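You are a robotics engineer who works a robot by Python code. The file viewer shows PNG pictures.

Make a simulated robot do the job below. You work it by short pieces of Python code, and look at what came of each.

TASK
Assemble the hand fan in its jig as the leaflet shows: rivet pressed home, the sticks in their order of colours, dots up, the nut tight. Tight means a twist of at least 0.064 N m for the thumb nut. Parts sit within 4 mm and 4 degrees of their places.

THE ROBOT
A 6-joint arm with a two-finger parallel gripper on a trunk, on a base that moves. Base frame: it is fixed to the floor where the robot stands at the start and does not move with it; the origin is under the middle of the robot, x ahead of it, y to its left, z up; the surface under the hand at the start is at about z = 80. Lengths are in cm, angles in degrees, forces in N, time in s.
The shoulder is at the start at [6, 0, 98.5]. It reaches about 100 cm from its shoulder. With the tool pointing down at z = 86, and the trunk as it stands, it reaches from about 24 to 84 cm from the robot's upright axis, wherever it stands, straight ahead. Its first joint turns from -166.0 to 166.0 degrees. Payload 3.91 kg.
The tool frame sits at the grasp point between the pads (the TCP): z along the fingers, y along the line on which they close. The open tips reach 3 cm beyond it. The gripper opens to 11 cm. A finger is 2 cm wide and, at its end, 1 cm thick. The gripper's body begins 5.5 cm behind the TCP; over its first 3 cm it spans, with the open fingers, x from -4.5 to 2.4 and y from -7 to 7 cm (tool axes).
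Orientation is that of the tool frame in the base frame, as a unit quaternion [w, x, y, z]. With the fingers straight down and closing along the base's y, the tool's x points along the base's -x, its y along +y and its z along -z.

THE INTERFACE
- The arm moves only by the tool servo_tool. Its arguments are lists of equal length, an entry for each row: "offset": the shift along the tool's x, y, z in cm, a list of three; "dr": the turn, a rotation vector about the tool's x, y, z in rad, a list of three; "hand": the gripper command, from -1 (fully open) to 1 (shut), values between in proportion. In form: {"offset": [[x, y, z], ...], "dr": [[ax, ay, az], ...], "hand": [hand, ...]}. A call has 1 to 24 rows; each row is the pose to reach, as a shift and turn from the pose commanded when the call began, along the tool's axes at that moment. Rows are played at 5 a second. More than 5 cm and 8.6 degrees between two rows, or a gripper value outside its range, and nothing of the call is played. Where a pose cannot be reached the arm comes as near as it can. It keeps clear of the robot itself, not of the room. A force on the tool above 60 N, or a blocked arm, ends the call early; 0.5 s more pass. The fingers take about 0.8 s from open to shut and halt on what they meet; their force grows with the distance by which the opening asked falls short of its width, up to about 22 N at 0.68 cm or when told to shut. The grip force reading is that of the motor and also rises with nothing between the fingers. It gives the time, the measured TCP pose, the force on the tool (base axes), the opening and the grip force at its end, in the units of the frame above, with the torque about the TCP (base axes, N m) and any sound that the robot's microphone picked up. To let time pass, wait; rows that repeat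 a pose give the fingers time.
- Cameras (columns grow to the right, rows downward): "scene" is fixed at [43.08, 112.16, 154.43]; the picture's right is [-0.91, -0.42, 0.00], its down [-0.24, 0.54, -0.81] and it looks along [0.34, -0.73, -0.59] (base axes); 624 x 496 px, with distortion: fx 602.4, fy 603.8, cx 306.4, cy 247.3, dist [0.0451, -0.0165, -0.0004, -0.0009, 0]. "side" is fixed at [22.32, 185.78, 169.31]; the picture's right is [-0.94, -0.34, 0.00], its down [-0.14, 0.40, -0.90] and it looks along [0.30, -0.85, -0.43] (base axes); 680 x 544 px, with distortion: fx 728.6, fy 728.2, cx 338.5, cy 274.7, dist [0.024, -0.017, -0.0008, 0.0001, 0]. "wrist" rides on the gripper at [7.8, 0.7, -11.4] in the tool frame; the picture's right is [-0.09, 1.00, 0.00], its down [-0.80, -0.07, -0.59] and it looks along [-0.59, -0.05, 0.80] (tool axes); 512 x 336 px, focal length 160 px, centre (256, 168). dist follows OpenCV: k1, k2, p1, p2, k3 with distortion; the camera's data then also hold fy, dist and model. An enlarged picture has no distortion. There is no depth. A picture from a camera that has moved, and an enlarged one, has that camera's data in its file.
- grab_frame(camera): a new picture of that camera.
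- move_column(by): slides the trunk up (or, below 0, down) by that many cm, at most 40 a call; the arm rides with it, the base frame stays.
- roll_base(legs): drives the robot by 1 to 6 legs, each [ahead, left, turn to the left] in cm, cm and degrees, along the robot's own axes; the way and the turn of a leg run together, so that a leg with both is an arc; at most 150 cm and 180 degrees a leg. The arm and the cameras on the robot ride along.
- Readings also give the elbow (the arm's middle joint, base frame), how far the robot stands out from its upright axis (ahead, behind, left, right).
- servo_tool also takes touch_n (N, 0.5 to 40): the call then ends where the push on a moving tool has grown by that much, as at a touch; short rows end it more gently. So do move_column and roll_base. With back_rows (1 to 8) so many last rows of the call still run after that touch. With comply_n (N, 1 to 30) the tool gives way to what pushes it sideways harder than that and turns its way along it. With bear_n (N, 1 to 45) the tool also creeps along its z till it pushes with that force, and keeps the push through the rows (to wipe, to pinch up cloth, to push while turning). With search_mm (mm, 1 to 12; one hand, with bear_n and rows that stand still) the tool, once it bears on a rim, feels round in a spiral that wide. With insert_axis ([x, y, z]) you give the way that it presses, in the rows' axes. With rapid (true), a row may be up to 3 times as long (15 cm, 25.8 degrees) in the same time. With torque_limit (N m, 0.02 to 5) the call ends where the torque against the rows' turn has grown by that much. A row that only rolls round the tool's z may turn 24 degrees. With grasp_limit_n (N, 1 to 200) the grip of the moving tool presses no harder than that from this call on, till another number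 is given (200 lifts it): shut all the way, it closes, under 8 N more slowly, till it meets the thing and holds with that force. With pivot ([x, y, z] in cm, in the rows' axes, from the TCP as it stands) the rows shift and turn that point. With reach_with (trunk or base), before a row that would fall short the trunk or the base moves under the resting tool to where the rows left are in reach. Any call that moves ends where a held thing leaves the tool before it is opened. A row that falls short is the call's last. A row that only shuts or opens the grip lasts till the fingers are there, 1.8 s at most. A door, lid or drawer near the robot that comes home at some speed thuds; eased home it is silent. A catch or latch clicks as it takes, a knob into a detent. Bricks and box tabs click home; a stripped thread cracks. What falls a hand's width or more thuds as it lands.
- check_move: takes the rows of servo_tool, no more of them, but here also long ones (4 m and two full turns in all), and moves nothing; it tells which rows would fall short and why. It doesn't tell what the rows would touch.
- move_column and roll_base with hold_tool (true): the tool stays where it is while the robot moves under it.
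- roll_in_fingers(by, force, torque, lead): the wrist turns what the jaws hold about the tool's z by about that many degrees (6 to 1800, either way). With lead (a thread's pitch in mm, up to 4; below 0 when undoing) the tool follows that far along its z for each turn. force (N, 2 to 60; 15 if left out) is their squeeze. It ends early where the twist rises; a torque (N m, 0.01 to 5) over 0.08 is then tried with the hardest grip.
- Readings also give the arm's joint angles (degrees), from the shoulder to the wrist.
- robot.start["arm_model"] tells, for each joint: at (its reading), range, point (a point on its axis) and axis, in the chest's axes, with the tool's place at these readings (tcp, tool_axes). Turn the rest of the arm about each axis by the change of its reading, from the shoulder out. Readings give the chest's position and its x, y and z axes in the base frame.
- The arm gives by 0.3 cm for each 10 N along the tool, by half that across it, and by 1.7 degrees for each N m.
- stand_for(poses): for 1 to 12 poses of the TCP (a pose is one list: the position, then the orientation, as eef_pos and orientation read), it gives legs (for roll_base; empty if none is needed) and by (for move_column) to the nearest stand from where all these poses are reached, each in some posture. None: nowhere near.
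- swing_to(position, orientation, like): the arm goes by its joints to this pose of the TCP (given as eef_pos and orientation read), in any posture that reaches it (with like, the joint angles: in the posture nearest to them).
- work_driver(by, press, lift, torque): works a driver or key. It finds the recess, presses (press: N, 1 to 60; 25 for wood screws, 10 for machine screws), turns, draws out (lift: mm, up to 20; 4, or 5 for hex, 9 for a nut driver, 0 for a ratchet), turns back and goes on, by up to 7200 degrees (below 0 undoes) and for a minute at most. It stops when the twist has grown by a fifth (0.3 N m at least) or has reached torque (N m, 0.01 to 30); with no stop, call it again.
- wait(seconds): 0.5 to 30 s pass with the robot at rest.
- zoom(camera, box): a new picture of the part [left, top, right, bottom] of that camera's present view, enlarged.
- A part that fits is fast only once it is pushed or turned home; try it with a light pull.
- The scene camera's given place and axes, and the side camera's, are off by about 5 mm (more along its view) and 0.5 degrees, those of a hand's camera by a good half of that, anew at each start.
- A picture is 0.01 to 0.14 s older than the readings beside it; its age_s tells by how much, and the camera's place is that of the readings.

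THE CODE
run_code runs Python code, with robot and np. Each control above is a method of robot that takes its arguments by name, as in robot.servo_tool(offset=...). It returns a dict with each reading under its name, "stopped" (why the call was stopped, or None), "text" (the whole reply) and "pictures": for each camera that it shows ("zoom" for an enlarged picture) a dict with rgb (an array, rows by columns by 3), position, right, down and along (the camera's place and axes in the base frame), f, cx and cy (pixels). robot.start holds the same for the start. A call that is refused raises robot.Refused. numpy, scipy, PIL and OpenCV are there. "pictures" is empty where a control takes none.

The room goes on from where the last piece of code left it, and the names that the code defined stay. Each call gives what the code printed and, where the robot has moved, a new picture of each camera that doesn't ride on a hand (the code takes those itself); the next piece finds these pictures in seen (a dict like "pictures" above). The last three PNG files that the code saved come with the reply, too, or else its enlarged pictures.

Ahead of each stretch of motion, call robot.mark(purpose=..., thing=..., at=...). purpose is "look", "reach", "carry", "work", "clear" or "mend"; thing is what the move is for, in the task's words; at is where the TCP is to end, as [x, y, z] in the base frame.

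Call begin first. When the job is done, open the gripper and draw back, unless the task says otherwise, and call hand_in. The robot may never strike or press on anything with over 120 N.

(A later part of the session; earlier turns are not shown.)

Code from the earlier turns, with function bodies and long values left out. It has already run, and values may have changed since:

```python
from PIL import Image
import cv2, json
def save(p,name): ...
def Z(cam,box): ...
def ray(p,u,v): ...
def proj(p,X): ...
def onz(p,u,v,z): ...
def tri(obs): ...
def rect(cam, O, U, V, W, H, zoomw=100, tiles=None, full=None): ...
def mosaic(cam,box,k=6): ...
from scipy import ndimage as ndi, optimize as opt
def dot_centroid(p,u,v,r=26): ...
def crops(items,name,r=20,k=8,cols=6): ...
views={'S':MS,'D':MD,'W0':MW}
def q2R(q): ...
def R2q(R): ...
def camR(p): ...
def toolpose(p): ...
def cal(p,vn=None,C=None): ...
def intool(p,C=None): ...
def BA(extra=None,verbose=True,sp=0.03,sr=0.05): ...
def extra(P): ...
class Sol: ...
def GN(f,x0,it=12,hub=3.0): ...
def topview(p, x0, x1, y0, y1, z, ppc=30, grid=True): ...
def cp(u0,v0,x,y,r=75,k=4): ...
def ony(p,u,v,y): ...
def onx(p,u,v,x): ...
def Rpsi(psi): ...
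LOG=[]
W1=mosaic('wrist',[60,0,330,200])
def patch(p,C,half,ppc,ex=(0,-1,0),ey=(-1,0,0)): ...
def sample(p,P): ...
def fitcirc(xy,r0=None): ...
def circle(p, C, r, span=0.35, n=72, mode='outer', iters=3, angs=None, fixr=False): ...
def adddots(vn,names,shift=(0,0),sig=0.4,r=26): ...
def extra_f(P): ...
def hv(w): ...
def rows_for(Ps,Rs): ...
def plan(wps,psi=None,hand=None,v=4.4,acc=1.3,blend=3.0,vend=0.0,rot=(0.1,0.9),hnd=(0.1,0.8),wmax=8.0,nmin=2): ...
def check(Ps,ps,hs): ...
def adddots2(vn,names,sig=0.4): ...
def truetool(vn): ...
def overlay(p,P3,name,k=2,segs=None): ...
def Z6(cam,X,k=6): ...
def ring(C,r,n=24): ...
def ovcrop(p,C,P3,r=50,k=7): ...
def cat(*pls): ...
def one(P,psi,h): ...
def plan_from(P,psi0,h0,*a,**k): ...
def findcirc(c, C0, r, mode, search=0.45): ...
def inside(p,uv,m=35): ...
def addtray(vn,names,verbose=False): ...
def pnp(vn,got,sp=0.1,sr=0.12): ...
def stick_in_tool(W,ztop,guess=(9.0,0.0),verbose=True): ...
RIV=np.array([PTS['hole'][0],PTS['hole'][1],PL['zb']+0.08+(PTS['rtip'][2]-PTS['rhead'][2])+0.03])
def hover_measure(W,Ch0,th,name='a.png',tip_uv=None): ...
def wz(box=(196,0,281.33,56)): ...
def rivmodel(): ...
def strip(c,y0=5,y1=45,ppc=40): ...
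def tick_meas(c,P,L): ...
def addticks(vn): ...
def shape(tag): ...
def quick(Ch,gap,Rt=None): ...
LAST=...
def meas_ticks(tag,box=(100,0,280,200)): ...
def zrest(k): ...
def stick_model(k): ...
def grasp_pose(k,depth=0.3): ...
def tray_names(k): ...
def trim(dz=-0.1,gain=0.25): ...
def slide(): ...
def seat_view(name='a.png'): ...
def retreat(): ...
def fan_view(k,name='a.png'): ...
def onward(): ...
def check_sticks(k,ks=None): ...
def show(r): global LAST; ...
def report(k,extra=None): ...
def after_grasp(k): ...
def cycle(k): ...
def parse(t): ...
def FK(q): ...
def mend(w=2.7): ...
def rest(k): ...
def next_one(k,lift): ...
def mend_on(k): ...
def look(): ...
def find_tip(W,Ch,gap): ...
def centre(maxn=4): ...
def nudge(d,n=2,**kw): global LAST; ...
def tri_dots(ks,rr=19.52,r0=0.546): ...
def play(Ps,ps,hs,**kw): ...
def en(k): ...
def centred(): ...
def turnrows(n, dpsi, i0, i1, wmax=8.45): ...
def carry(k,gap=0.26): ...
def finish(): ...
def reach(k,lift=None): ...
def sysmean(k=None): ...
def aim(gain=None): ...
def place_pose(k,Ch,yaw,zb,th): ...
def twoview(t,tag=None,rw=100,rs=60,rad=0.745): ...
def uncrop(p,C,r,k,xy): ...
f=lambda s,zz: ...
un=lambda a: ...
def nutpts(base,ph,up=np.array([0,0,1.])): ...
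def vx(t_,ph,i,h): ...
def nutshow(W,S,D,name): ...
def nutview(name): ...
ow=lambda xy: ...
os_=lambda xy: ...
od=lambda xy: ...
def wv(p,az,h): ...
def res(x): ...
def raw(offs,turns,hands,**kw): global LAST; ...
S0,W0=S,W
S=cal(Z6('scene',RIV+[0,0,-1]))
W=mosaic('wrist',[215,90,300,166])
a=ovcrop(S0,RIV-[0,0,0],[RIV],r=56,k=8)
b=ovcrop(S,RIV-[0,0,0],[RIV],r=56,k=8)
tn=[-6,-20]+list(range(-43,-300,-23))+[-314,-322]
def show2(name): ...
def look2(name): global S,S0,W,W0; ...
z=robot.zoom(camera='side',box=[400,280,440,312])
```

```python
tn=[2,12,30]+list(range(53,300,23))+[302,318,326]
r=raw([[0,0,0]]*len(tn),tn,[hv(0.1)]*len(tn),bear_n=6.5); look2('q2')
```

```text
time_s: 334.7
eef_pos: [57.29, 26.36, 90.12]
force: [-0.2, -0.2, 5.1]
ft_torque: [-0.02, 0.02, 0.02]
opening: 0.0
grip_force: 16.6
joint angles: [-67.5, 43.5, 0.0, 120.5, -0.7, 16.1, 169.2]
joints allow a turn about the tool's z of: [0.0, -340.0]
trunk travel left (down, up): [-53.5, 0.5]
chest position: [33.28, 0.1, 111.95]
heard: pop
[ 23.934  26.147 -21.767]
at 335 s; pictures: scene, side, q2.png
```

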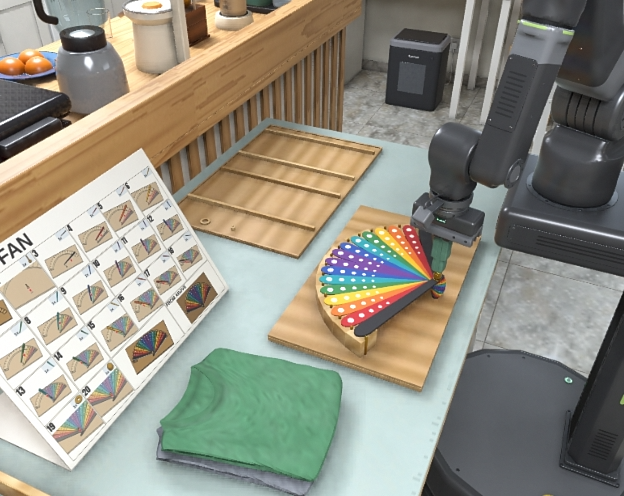

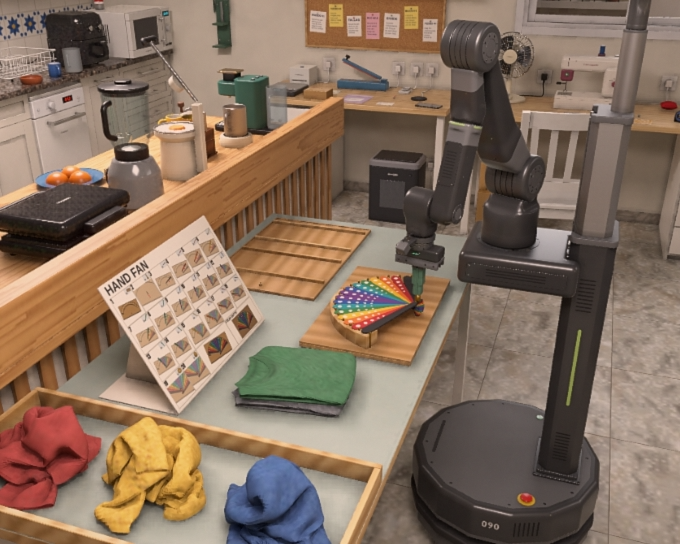

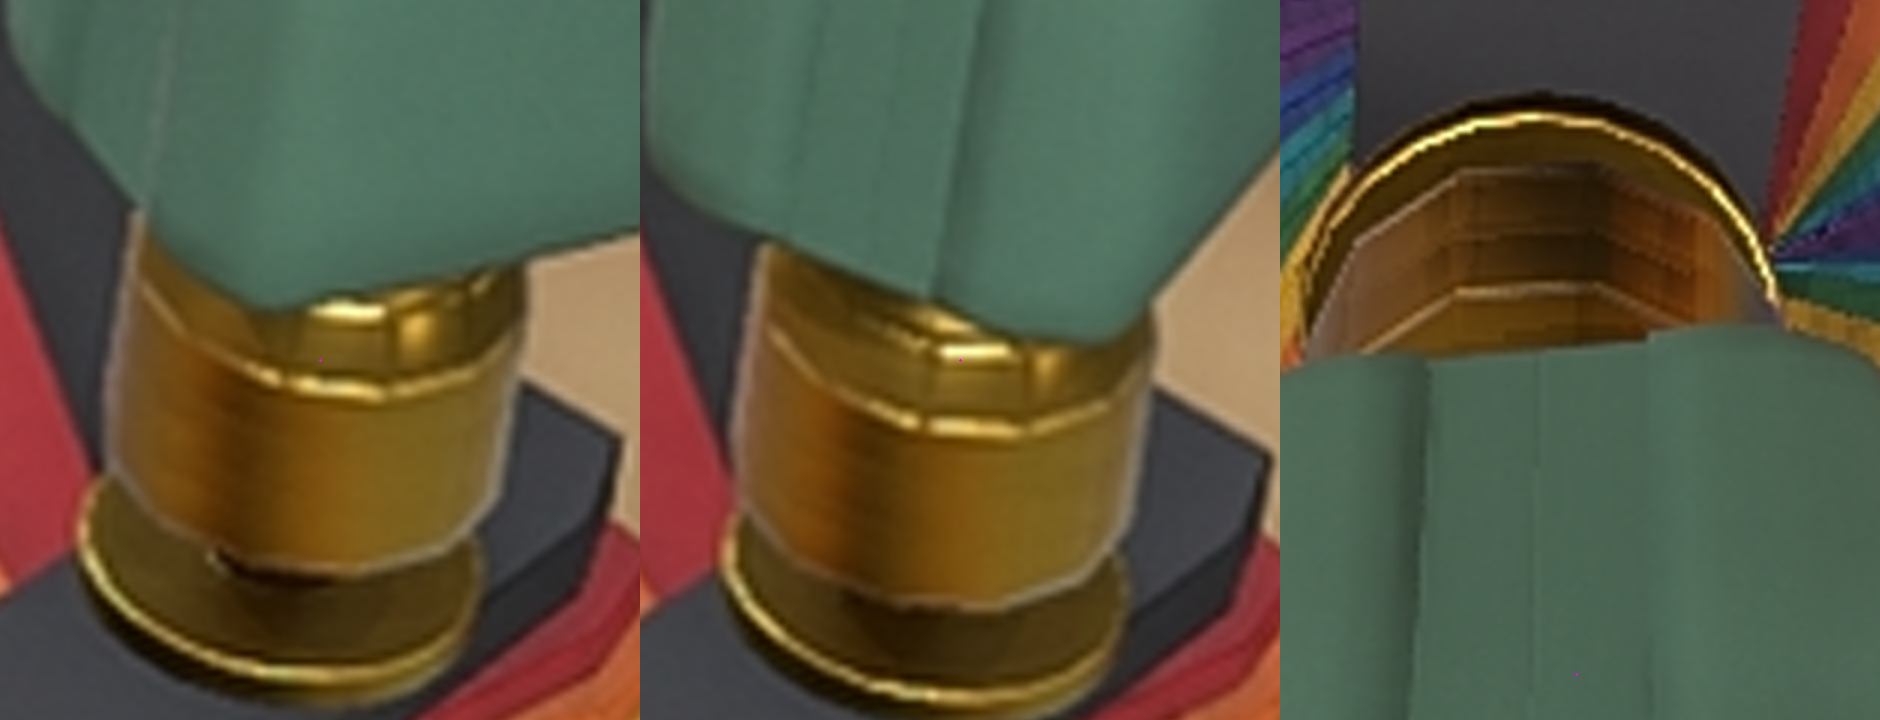

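```python
robot.mark(purpose='mend',thing='thumb nut',at=[57.25,26.2,90.0])
def q_(offs,turns,hands,**kw):
    global LAST
    r=robot.servo_tool(offset=[list(map(float,o)) for o in offs],dr=[[0,0,float(np.radians(a))] for a in turns],hand=[float(h) for h in hands],**kw); LAST=r; LOG.append(r['text']); return r
def heard(r): return [l[7:] for l in r['text'].split('\n') if l.startswith('heard')]
def nut_xy():
    S=cal(Z6('scene',RIV+[0,0,-1])); im=ovcrop(S,RIV,[RIV+[0,0,9]],r=45,k=8).astype(np.float32)
    xs=[]
    for y in range(400,450,6):
        row=ndi.gaussian_filter1d(im[y-3:y+4].mean(0),3,axis=0); g=np.linalg.norm(np.gradient(row,axis=0),axis=1)
        l=110+np.argmax(g[110:190]); r_=510+np.argmax(g[510:590]); xs.append((l+r_)/2+0.14*(y-425))
    return round((np.median(xs)-350)/268,3)
def line(tag,r): print(tag,r['time_s'],r['joint angles'],r['chest position'],r['eef_pos'],r['force'],(FK(r['joint angles'])[0]).round(2),nut_xy(),heard(r),r['stopped'] or '')
line('start',LAST)
for step,n in ((0.2,6),(0.2,6),(1,6),(1,6),(4,5),(4,5)):
    r=q_([[0,0,0]]*n,-step*np.arange(1,n+1),[hv(0.1)]*n); line('%.1f'%step,r)
```

```text
start 334.7 [-67.5, 43.5, 0.0, 120.5, -0.7, 16.1, 169.2] [33.28, 0.1, 111.95] [57.29, 26.36, 90.12] [-0.2, -0.2, 5.1] [ 23.93  26.15 -21.77] -0.042 ['pop'] 
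0.2 336.3 [-67.6, 43.5, 0.0, 120.6, -1.0, 16.1, 168.6] [33.28, 0.1, 111.95] [57.29, 26.3, 90.12] [0.5, -0.2, 4.1] [ 23.89  26.11 -21.77] -0.01 [] 
0.2 337.5 [-67.4, 43.4, 0.0, 120.4, 0.0, 16.0, 166.2] [33.28, 0.1, 111.96] [57.34, 26.33, 90.12] [-0.1, -0.4, 4.0] [ 23.95  26.23 -21.73] 0.011 [] 
1.0 339.0 [-67.7, 43.5, 0.0, 120.7, -1.4, 15.7, 161.9] [33.27, 0.1, 111.96] [57.33, 26.32, 90.12] [-0.4, -0.9, 4.6] [ 23.91  26.21 -21.76] -0.017 [] 
1.0 340.5 [-67.6, 43.5, 0.0, 120.5, -0.8, 15.9, 155.3] [33.28, 0.1, 111.95] [57.23, 26.42, 90.18] [-0.1, -0.5, 5.0] [ 23.93  26.25 -21.76] 0.027 [] 
4.0 341.7 [-67.8, 43.5, 0.0, 120.7, -1.6, 15.7, 136.4] [33.26, 0.09, 111.96] [57.19, 26.38, 90.18] [0.0, -0.1, 6.7] [ 23.89  26.25 -21.76] 0.016 [] 
4.0 343.2 [-67.6, 43.5, 0.0, 120.6, -0.8, 15.7, 115.2] [33.27, 0.09, 111.96] [57.23, 26.37, 90.18] [0.6, -0.2, 7.0] [ 23.92  26.22 -21.77] 0.01 []
at 343 s; pictures: scene, side, 1186_zoom.png, 1188_zoom.png, 1190_zoom.png
```

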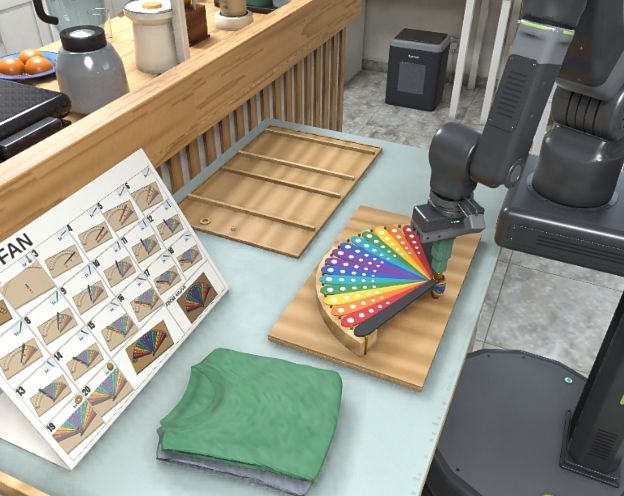

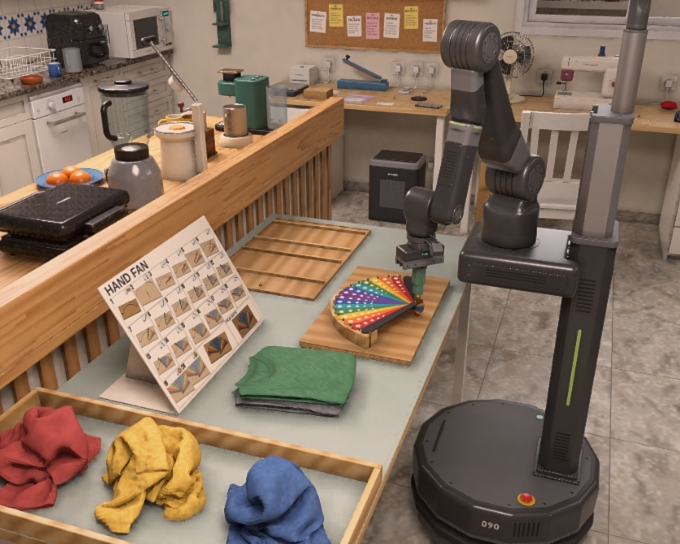

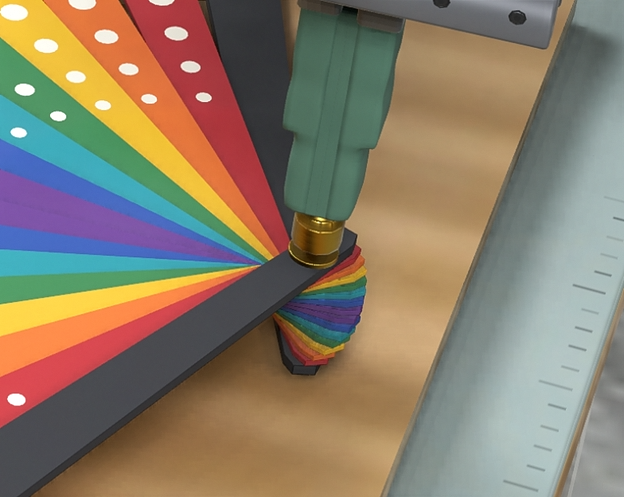

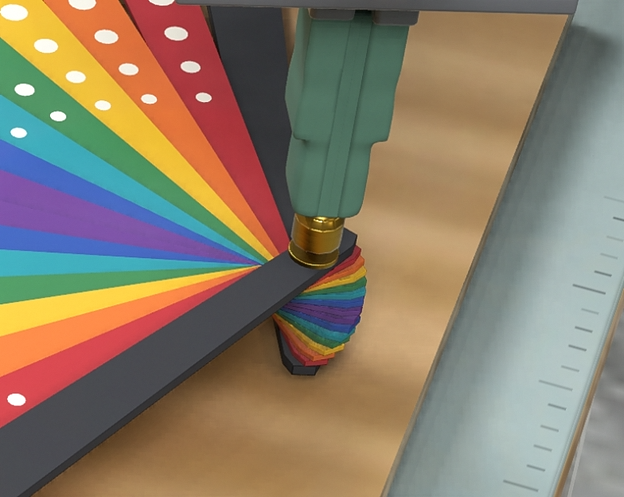

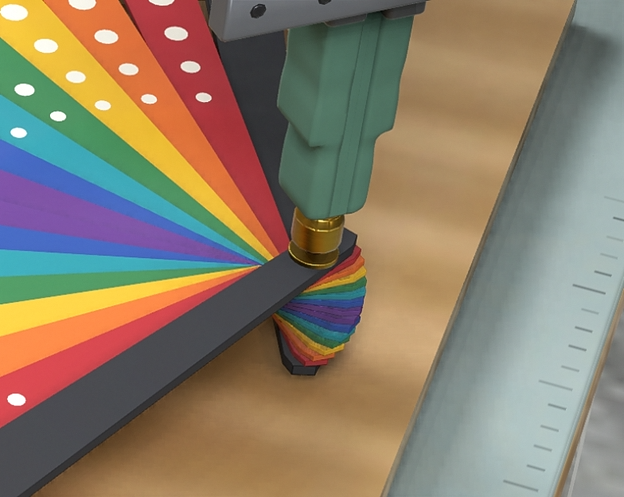

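```python
robot.mark(purpose='mend',thing='rivet',at=[57.25,26.2,87.95])
zs=[-0.4,-0.6,-0.6,0.2,1.1,1.6,1.95,2.35,2.75,3.05,3.25]; tn=[0,-12,-25]+[-25]*8
r=raw([[0,0,z_] for z_ in zs[:3]+[-0.6]+zs[3:]],tn[:3]+[-25]+tn[3:],[hv(0.1),hv(0.8),hv(1.5)]+[hv(2.05)]*9)
S1=cal(Z6('scene',RIV+[0,0,-1])); W1=mosaic('wrist',[215,90,300,166])
a=ovcrop(intool(W1),[0,0,3.3],[[0,0,3]],r=150,k=3); b=ovcrop(S1,RIV-[0,0,2],[RIV],r=112,k=4)
Image.fromarray(np.hstack([a[:896],b])).save('r1.png')
```

```text
Traceback (most recent call last):
  File "code139", line 3, in <module>
    r=raw([[0,0,z_] for z_ in zs[:3]+[-0.6]+zs[3:]],tn[:3]+[-25]+tn[3:],[hv(0.1),hv(0.8),hv(1.5)]+[hv(2.05)]*9)
  File "code122", line 3, in raw
    r=robot.servo_tool(offset=[list(map(float,o)) for o in offs],dr=[[0,0,float(np.radians(a))] for a in turns],hand=[float(h) for h in hands],**kw)
Refused: row 2 steps farther than a row can; nothing moved
at 343 s; pictures: scene, side
```

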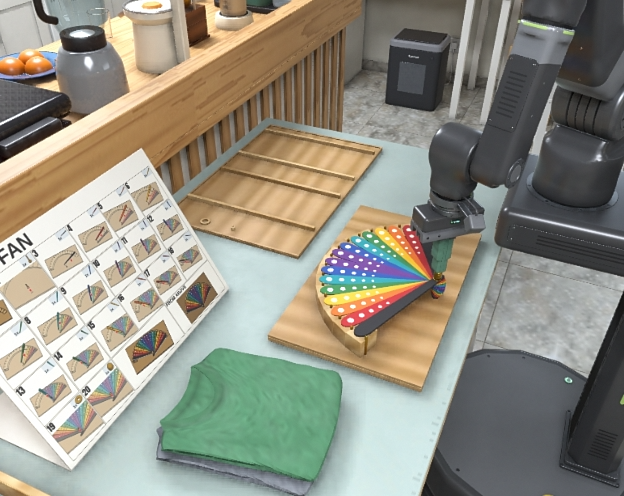

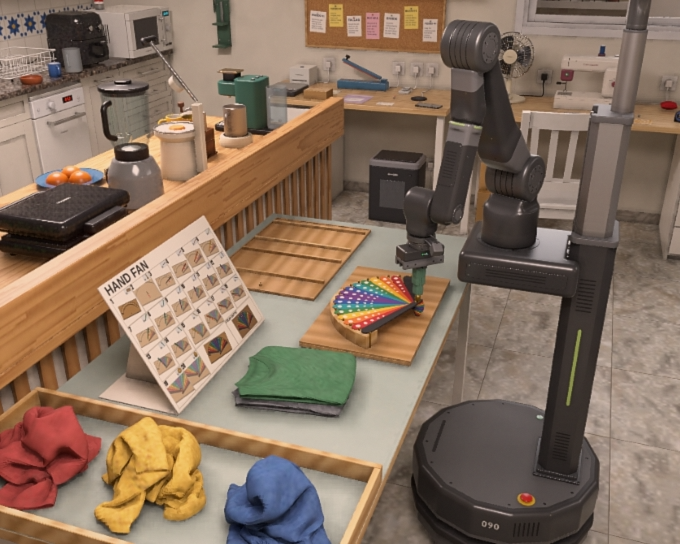

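```python
zs=[-0.4,-0.6,-0.6,-0.6,-0.6,0.2,1.1,1.6,1.95,2.35,2.75,3.05,3.25]; tn=[-1,-9,-17,-25]+[-25]*9
r=raw([[0,0,z_] for z_ in zs],tn,[hv(0.1),hv(0.6),hv(1.1),hv(1.6)]+[hv(2.05)]*9)
S1=cal(Z6('scene',RIV+[0,0,-1])); W1=mosaic('wrist',[215,90,300,166])
a=ovcrop(intool(W1),[0,0,3.3],[[0,0,3]],r=150,k=3); b=ovcrop(S1,RIV-[0,0,2],[RIV],r=112,k=4)
Image.fromarray(np.hstack([a[:896],b])).save('r1.png')
```

```text
time_s: 345.9
eef_pos: [57.3, 26.38, 87.85]
force: [-1.9, -0.8, 37.4]
ft_torque: [0.16, 0.0, -0.07]
opening: 1.92
grip_force: 0.1
joint angles: [-67.5, 47.7, 0.0, 120.6, -1.5, 11.2, 90.7]
joints allow a turn about the tool's z of: [80.0, -260.0]
trunk travel left (down, up): [-53.5, 0.5]
chest position: [33.2, -0.08, 112.05]
at 346 s; pictures: scene, side, r1.png
```

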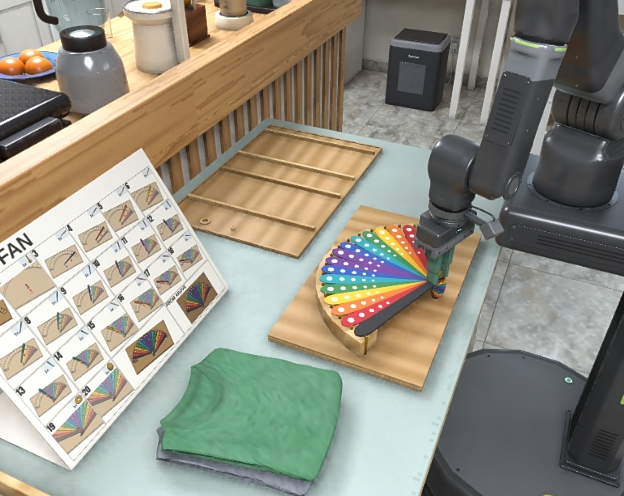

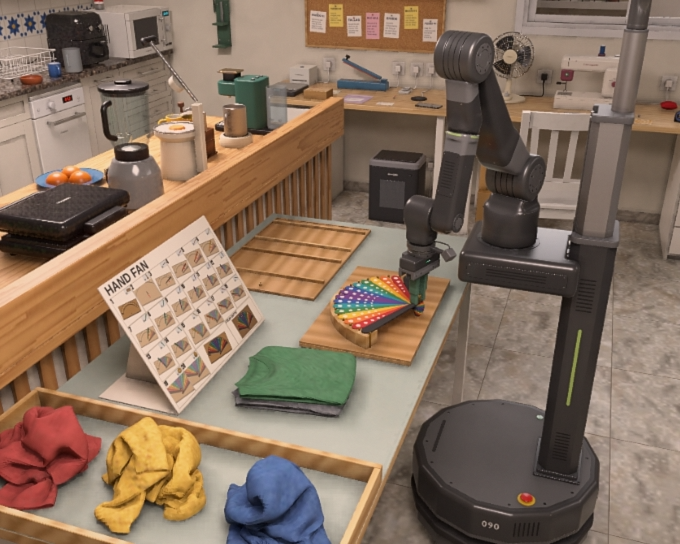

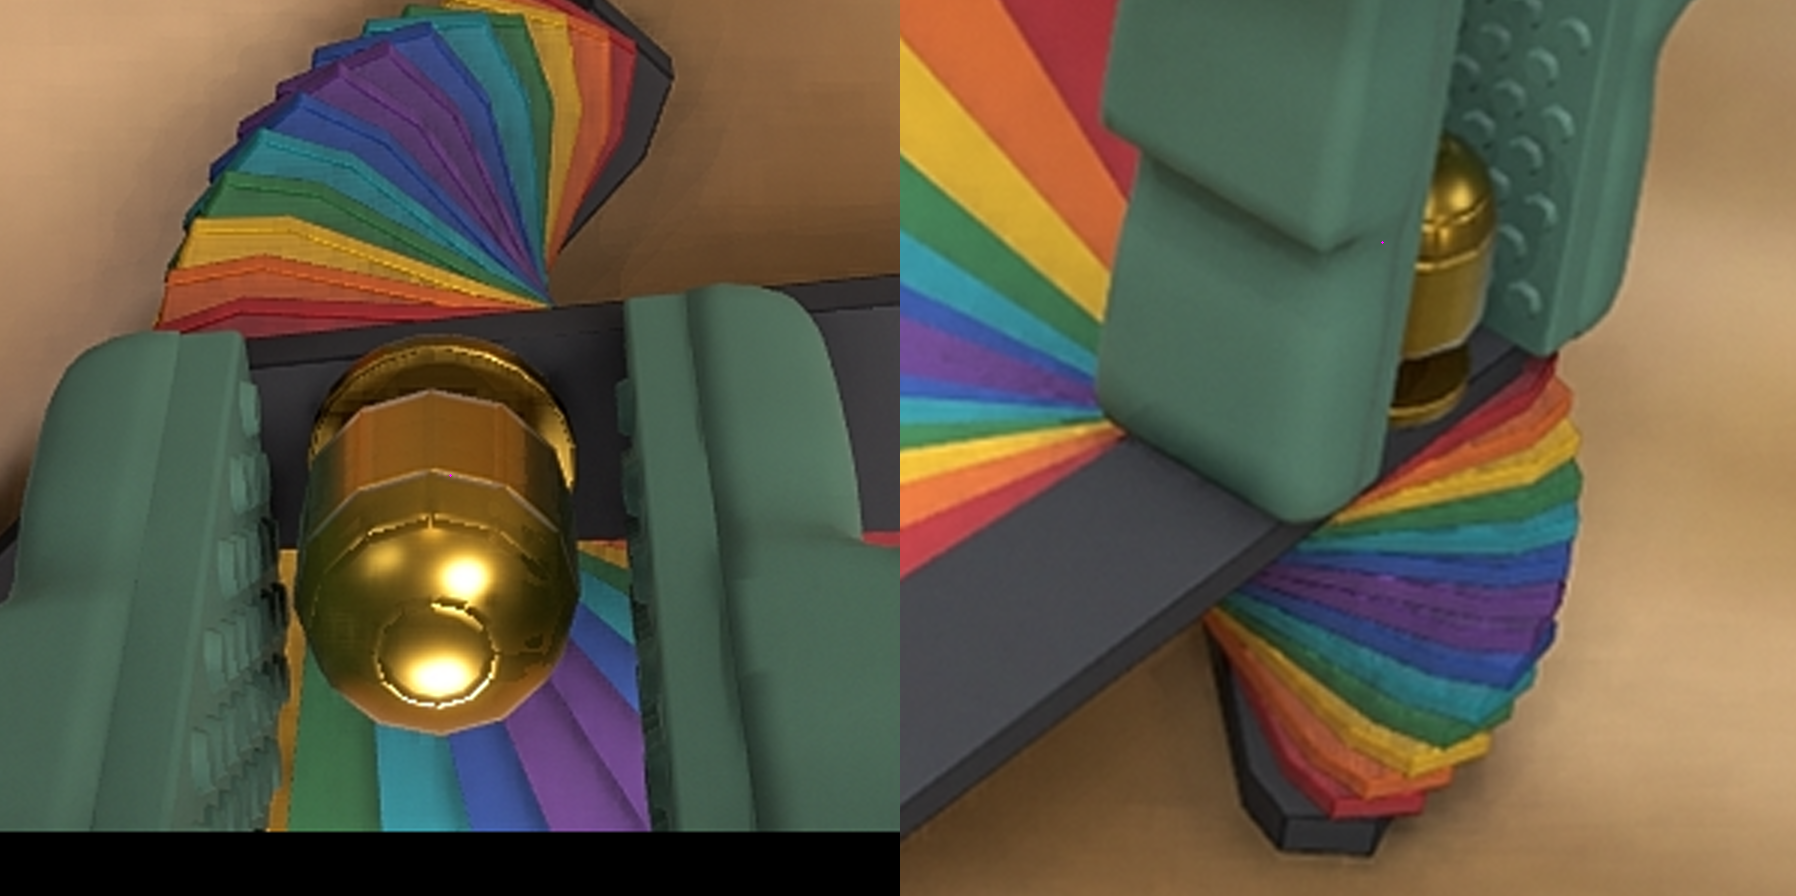

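```python
r=raw([[0,0,z_] for z_ in (0.2,0.38,0.5)],[0]*3,[hv(2.05)]*3)
```

```text
time_s: 346.7
eef_pos: [57.25, 26.4, 87.83]
force: [1.4, -3.4, 53.8]
ft_torque: [0.15, -0.11, -0.06]
opening: 1.93
grip_force: 0.1
joint angles: [-67.7, 47.8, 0.0, 120.7, -2.2, 10.9, 91.7]
joints allow a turn about the tool's z of: [80.0, -260.0]
trunk travel left (down, up): [-53.5, 0.5]
chest position: [33.09, -0.09, 111.9]
at 347 s; pictures: scene, side
```

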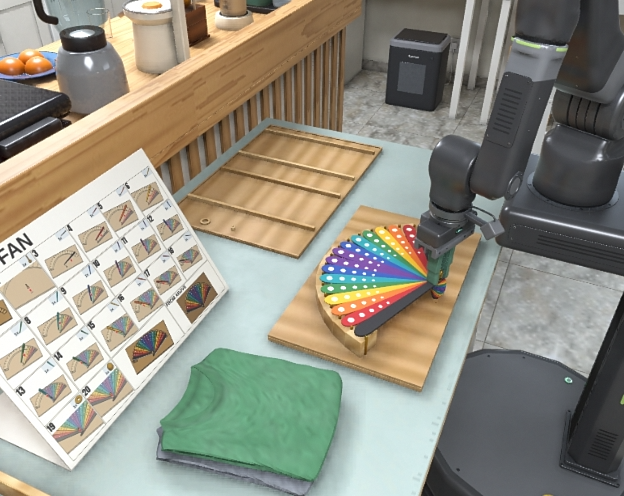

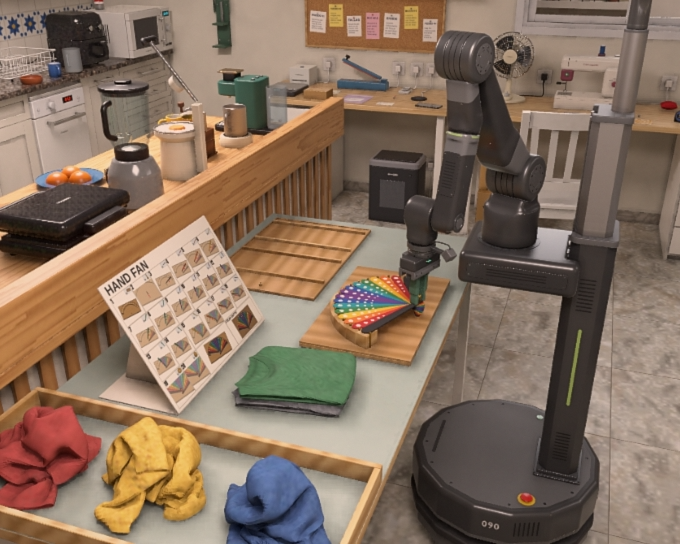

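```python
robot.mark(purpose='mend',thing='rivet',at=[57.25,26.2,90.0])
zs=[-1.3,-2.8,-3.8,-4.05,-4.05,-3.8,-3.5,-3.2,-2.95]; hs=[hv(2.05)]*4+[hv(0.1)]*5
tn=[-8,-28]+list(range(-51,-240,-23))+[-250,-256]
r=raw([[0,0,z_] for z_ in zs]+[[0,0,-2.95]]*len(tn),[0]*9+tn,hs+[hv(0.1)]*len(tn)); look2('q3')
```

```text
time_s: 352.1
eef_pos: [57.19, 26.25, 90.18]
force: [-2.1, -2.0, 31.4]
ft_torque: [-0.03, 0.08, -0.01]
opening: 0.0
grip_force: 17.5
joint angles: [-67.4, 43.5, 0.0, 120.6, -0.3, 15.6, -166.4]
joints allow a turn about the tool's z of: [340.0, -10.0]
trunk travel left (down, up): [-53.5, 0.5]
chest position: [33.23, -0.08, 112.02]
heard: snap
[ 23.958  26.165 -21.789]
at 352 s; pictures: scene, side, q3.png
```

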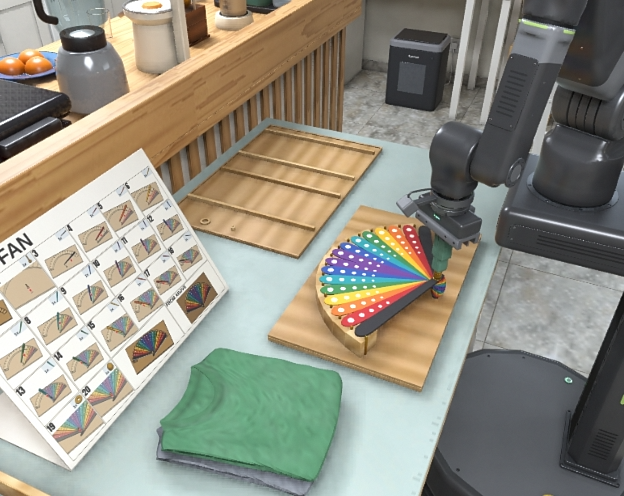

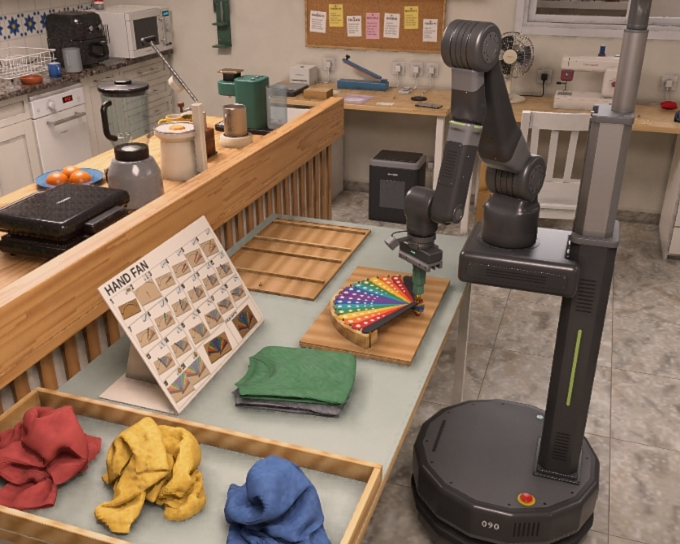

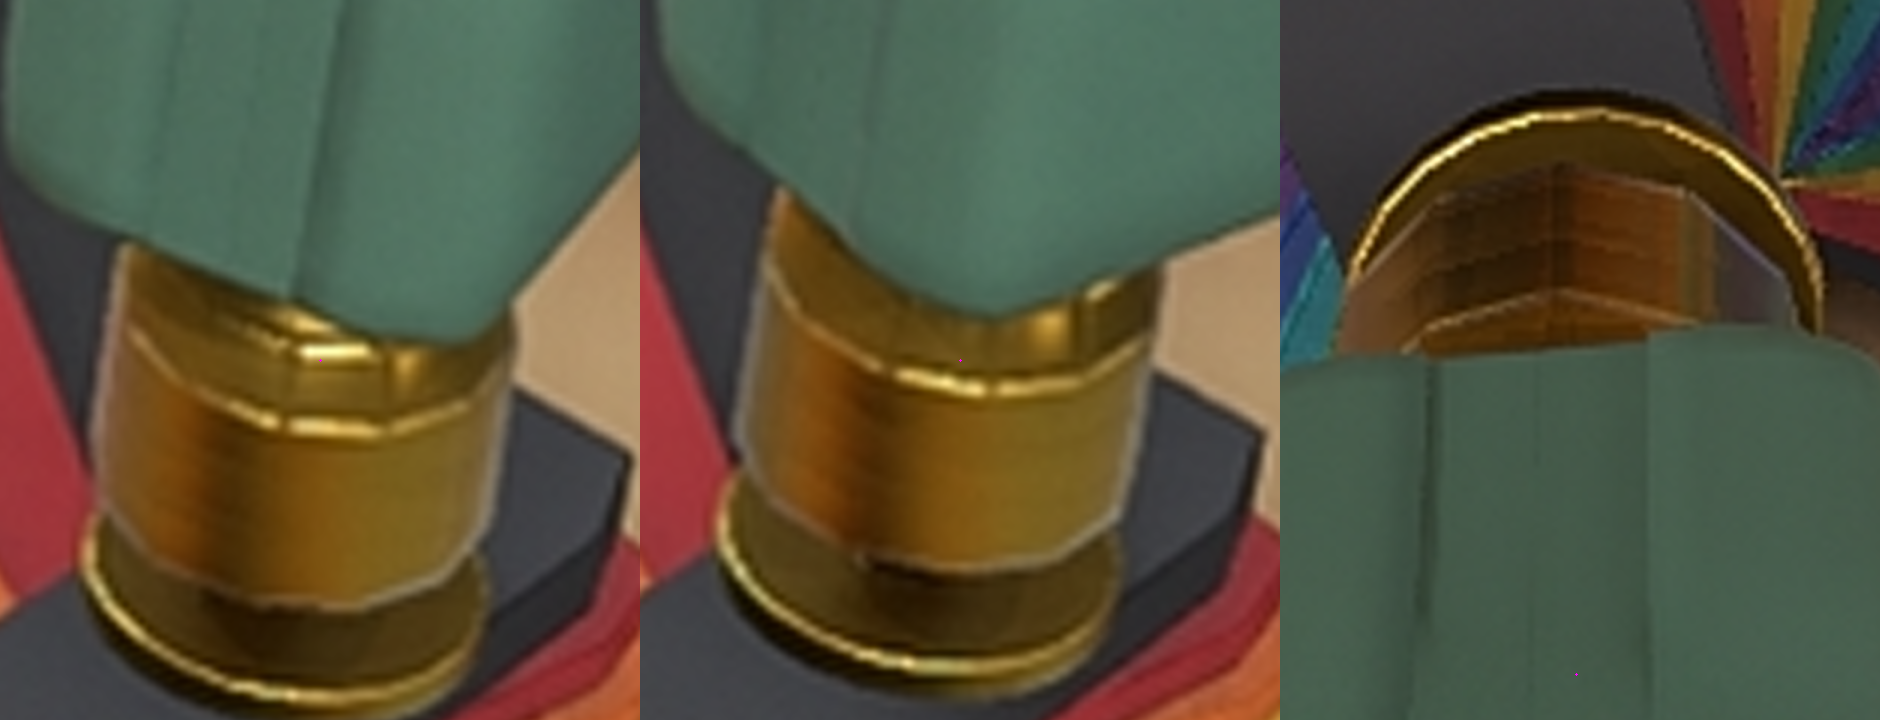

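```python
robot.mark(purpose='reach',thing='thumb nut',at=[57.25,26.2,88.35])
zs=[-0.7,-1.2,-1.25,-0.6,0.2,0.6,0.72]; hs=[hv(0.1),hv(0.1)]+[hv(2.3)]*5
r=raw([[0,0,z_] for z_ in [-0.7,-1.25,-1.25,-0.6,0.2,0.6,0.72]],[0]*7,hs)
def look3(name,k=5):
    global S,W
    S=cal(Z6('scene',RIV+[0,0,-1])); W=mosaic('wrist',[215,100,300,176])
    a=ovcrop(intool(W),[0,0,2.1],[[0,0,2.1]],r=96,k=5); b=ovcrop(S,RIV,[RIV],r=60,k=8)
    Image.fromarray(np.hstack([a,b])).save(name+'.png')
look3('s1')
```

```text
time_s: 354.2
eef_pos: [57.35, 26.21, 88.5]
force: [-0.3, 0.0, -1.1]
ft_torque: [0.0, 0.02, -0.02]
opening: 2.3
grip_force: 0.0
joint angles: [-67.4, 46.5, 0.0, 120.4, -0.6, 13.0, -166.3]
joints allow a turn about the tool's z of: [340.0, -10.0]
trunk travel left (down, up): [-53.5, 0.5]
chest position: [33.26, 0.14, 111.99]
at 354 s; pictures: scene, side, s1.png
```

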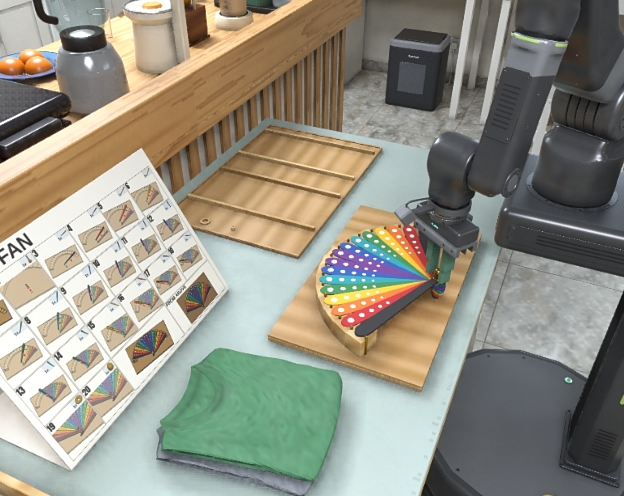

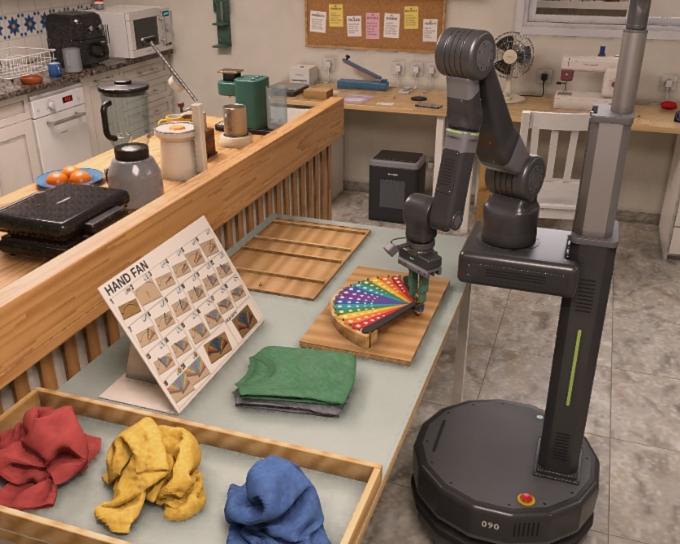

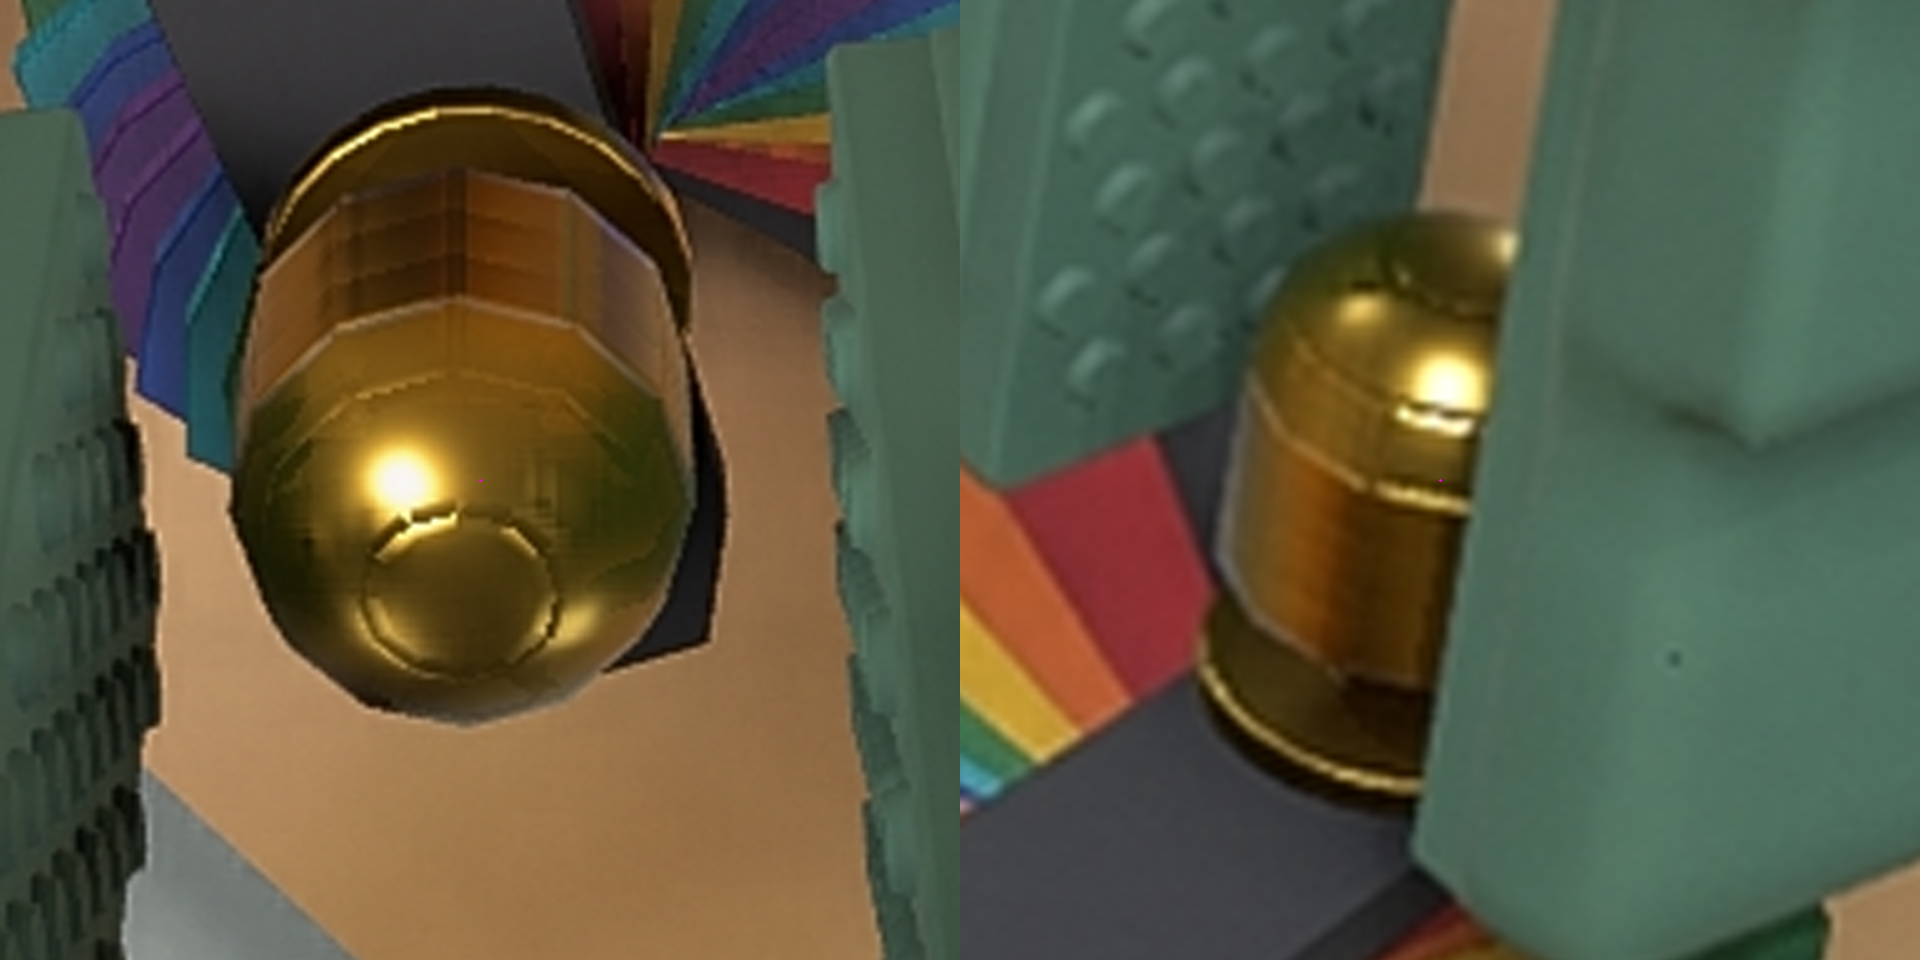

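```python
w=intool(W); ow=lambda xy:uncrop(w,[0,0,2.1],96,5,xy)
def nv(t_,ph,i,r_,h): a=np.radians(ph+30*np.asarray(i,float)); return np.stack([t_[0]+r_*np.cos(a),t_[1]+r_*np.sin(a),t_[2]-h+0*a],-1)
obs=[(0,0,(461,170)),(-1,0,(343,201)),(1,0,(570,190)),(2,0,(657,268)),(-2,0,(260,278)),(0,1,(458,298)),(-1,1,(338,326)),(1,1,(574,320)),(2,1,(662,400)),(-2,1,(250,409)),(3,1,(695,510)),(-3,1,(231,515)),(0,2,(457,370)),(6,2,(467,725)),(-5,2,(358,707)),(0,3,(457,514)),(6,3,(463,679)),(3,3,(558,595)),(-3,3,(362,598))]
def res(x):
    RH=[(x[4],0),(x[4],x[5]),(x[6],x[7]),(x[8],x[9])]
    return np.r_[np.concatenate([proj(w,nv(x[:3],x[3],i,*RH[j]))-ow(q) for i,j,q in obs])/0.6,(x[2]-2.77)/0.02,(x[5]-0.875)/0.01]
s_=GN(res,np.r_[0,0,2.77,0,0.74,0.87,0.66,1.13,0.3,1.43]); x=s_.x; print(x,s_.fun.round(1))
NM=[(x[4],0),(x[4],x[5]),(x[6],x[7]),(x[8],x[9])]
def nutfit(z,W_=None,vis=None):
    W_=W_ or mosaic('wrist',[215,110,300,166]); w=intool(W_)
    im=cv2.GaussianBlur(np.log(15+W_['rgb'].astype(np.float32)),(0,0),0.7); gx=cv2.Sobel(im,-1,1,0)/8; gy=cv2.Sobel(im,-1,0,1)/8
    G=cv2.GaussianBlur(np.minimum(np.sqrt((gx**2+gy**2).sum(2)),0.16),(0,0),0.9)
    def pts(x):
        P=[]; t_=[x[0],x[1],z]
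        for (r_,h),lo,hi in ((NM[0],-60,60),(NM[1],-62,62),(NM[3],-180,180),(NM[2],150,210),(NM[1],95,125),(NM[1],-125,-95)):
            a=np.linspace(lo,hi,max(int((hi-lo)*r_/2.5),4)); rr=r_*np.cos(np.radians(15))/np.cos(np.radians((a-x[2])%30-15))
            P.append(np.stack([t_[0]+rr*np.cos(np.radians(a)),t_[1]+rr*np.sin(np.radians(a)),np.full(len(a),z-h)],-1))
        return proj(w,np.vstack(P))
    def sc(x): q=pts(x); return -ndi.map_coordinates(G,[q[:,1],q[:,0]],order=1).mean()
    best=sorted(((sc((a,b,p)),a,b,p) for a in np.arange(-0.24,0.25,0.03) for b in np.arange(-0.18,0.19,0.03) for p in (0,7.5,15,22.5)))[:4]
    from scipy.optimize import minimize
    o=min((minimize(sc,b[1:],method='Nelder-Mead',options=dict(initial_simplex=np.array(b[1:])+np.r_[[[0,0,0]],np.diag([0.015,0.015,4])],xatol=0.001,fatol=1e-6)) for b in best),key=lambda o:o.fun)
    if vis is not None:
        u,v=proj(w,[0,0,2.1]); M=np.array([[3,0,-(u-80)*3],[0,3,-(v-90)*3]],float); t=cv2.warpAffine(np.ascontiguousarray(W_['rgb']),M,(480,540),flags=cv2.INTER_CUBIC)
        for q in pts(o.x): cv2.circle(t,(int(round((q[0]-u+80)*3)),int(round((q[1]-v+90)*3))),1,(255,0,255),-1)
        vis.append(t)
    return np.array([o.x[0],o.x[1],o.x[2]%30,-o.fun])
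vis=[]; print(nutfit(2.77,W,vis)); print(nutfit(3.144,views['Nb'],vis)); Image.fromarray(np.hstack(vis)).save('s2.png')
```

```text
[ 0.025 -0.057  2.77   3.813  0.748  0.877  0.655  1.153  0.302  1.417] [-1.2 -0.3  0.1 -0.6  1.1  1.7  0.3  0.3  1.2 -0.7 -1.1  0.1 -0.9  1.1  0.7  1.7  0.8  0.3  0.6 -0.3  0.4 -2.2 -1.5 -1.1 -0.8 -0.4 -0.4  0.8  1.7
 -0.3 -0.  -0.4 -0.3  0.1 -0.3  0.1  0.   0.2 -0.   0.2]
[ 0.036 -0.058  2.273  0.143]
[-0.023 -0.03  18.888  0.14 ]
at 354 s; pictures: s2.png
```

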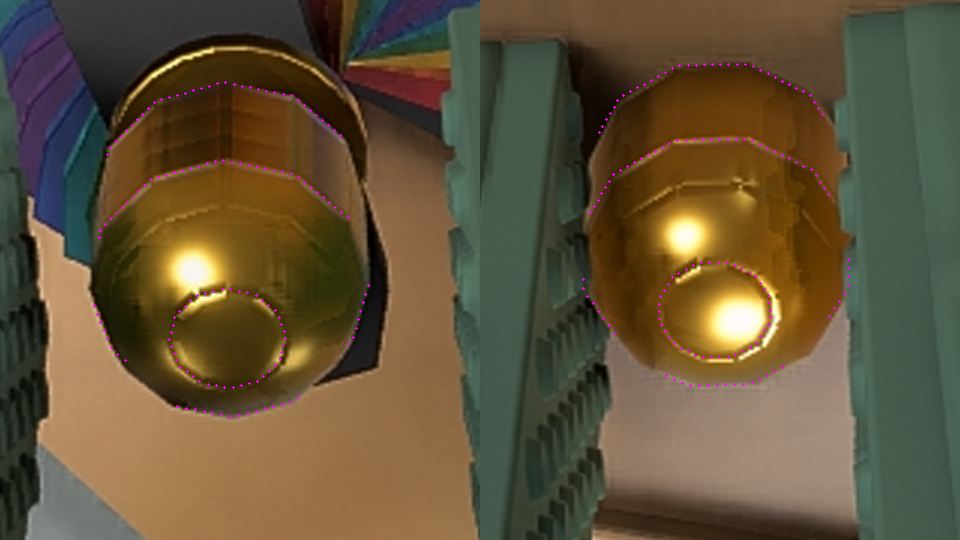

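```python
Y0=-0.025
r=q_([[0.035,-0.033,0]],[0],[hv(2.3)]); f=nutfit(2.77); print(r['time_s'],f,r['joint angles'])
def Ftool(r):
    F=np.array(r.get('mean force',r['force'])); return (q2R(r['orientation']).T@F).round(2)
if abs(f[1]-Y0)<0.03:
    robot.mark(purpose='work',thing='thumb nut',at=[57.25,26.2,88.35])
    r=q_([[0,0,0]]*4,[0]*4,[1]*4,grasp_limit_n=1.0); print(r['text']); print(Ftool(r),nutfit(2.77))
    look3('s3')
```

```text
354.7 [-0.056 -0.022  2.097  0.143] [-67.4, 46.5, 0.0, 120.3, -0.6, 13.0, -166.3]
time_s: 357.1
eef_pos: [57.45, 26.54, 88.46]
orientation: [0.002, 0.89, 0.456, 0.0]
force: [-0.7, -0.3, 1.9]
mean force: [-0.23, 0.04, 0.43]
ft_torque: [-0.01, 0.01, 0.02]
opening: 1.46
grip_force: 1.6
joint angles: [-67.4, 46.6, 0.0, 120.2, -0.8, 13.4, -166.2]
elbow: [50.14, 25.54, 145.37]
joints allow a turn about the tool's z of: [340.0, -10.0]
trunk travel left (down, up): [-53.5, 0.5]
robot x, y, heading: [33.52, 0.11, -0.0]
stands out: [31.6, 28.0, 34.9, 28.0]
chest position: [33.24, 0.14, 111.99]
chest axes: [[1.0, 0.0002, -0.0001], [-0.0002, 1.0, -0.0013], [0.0001, 0.0013, 1.0]]
[-0.1  -0.21 -0.43] [-0.11  -0.019  7.352  0.141]
at 357 s; pictures: scene, side, s3.png
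```

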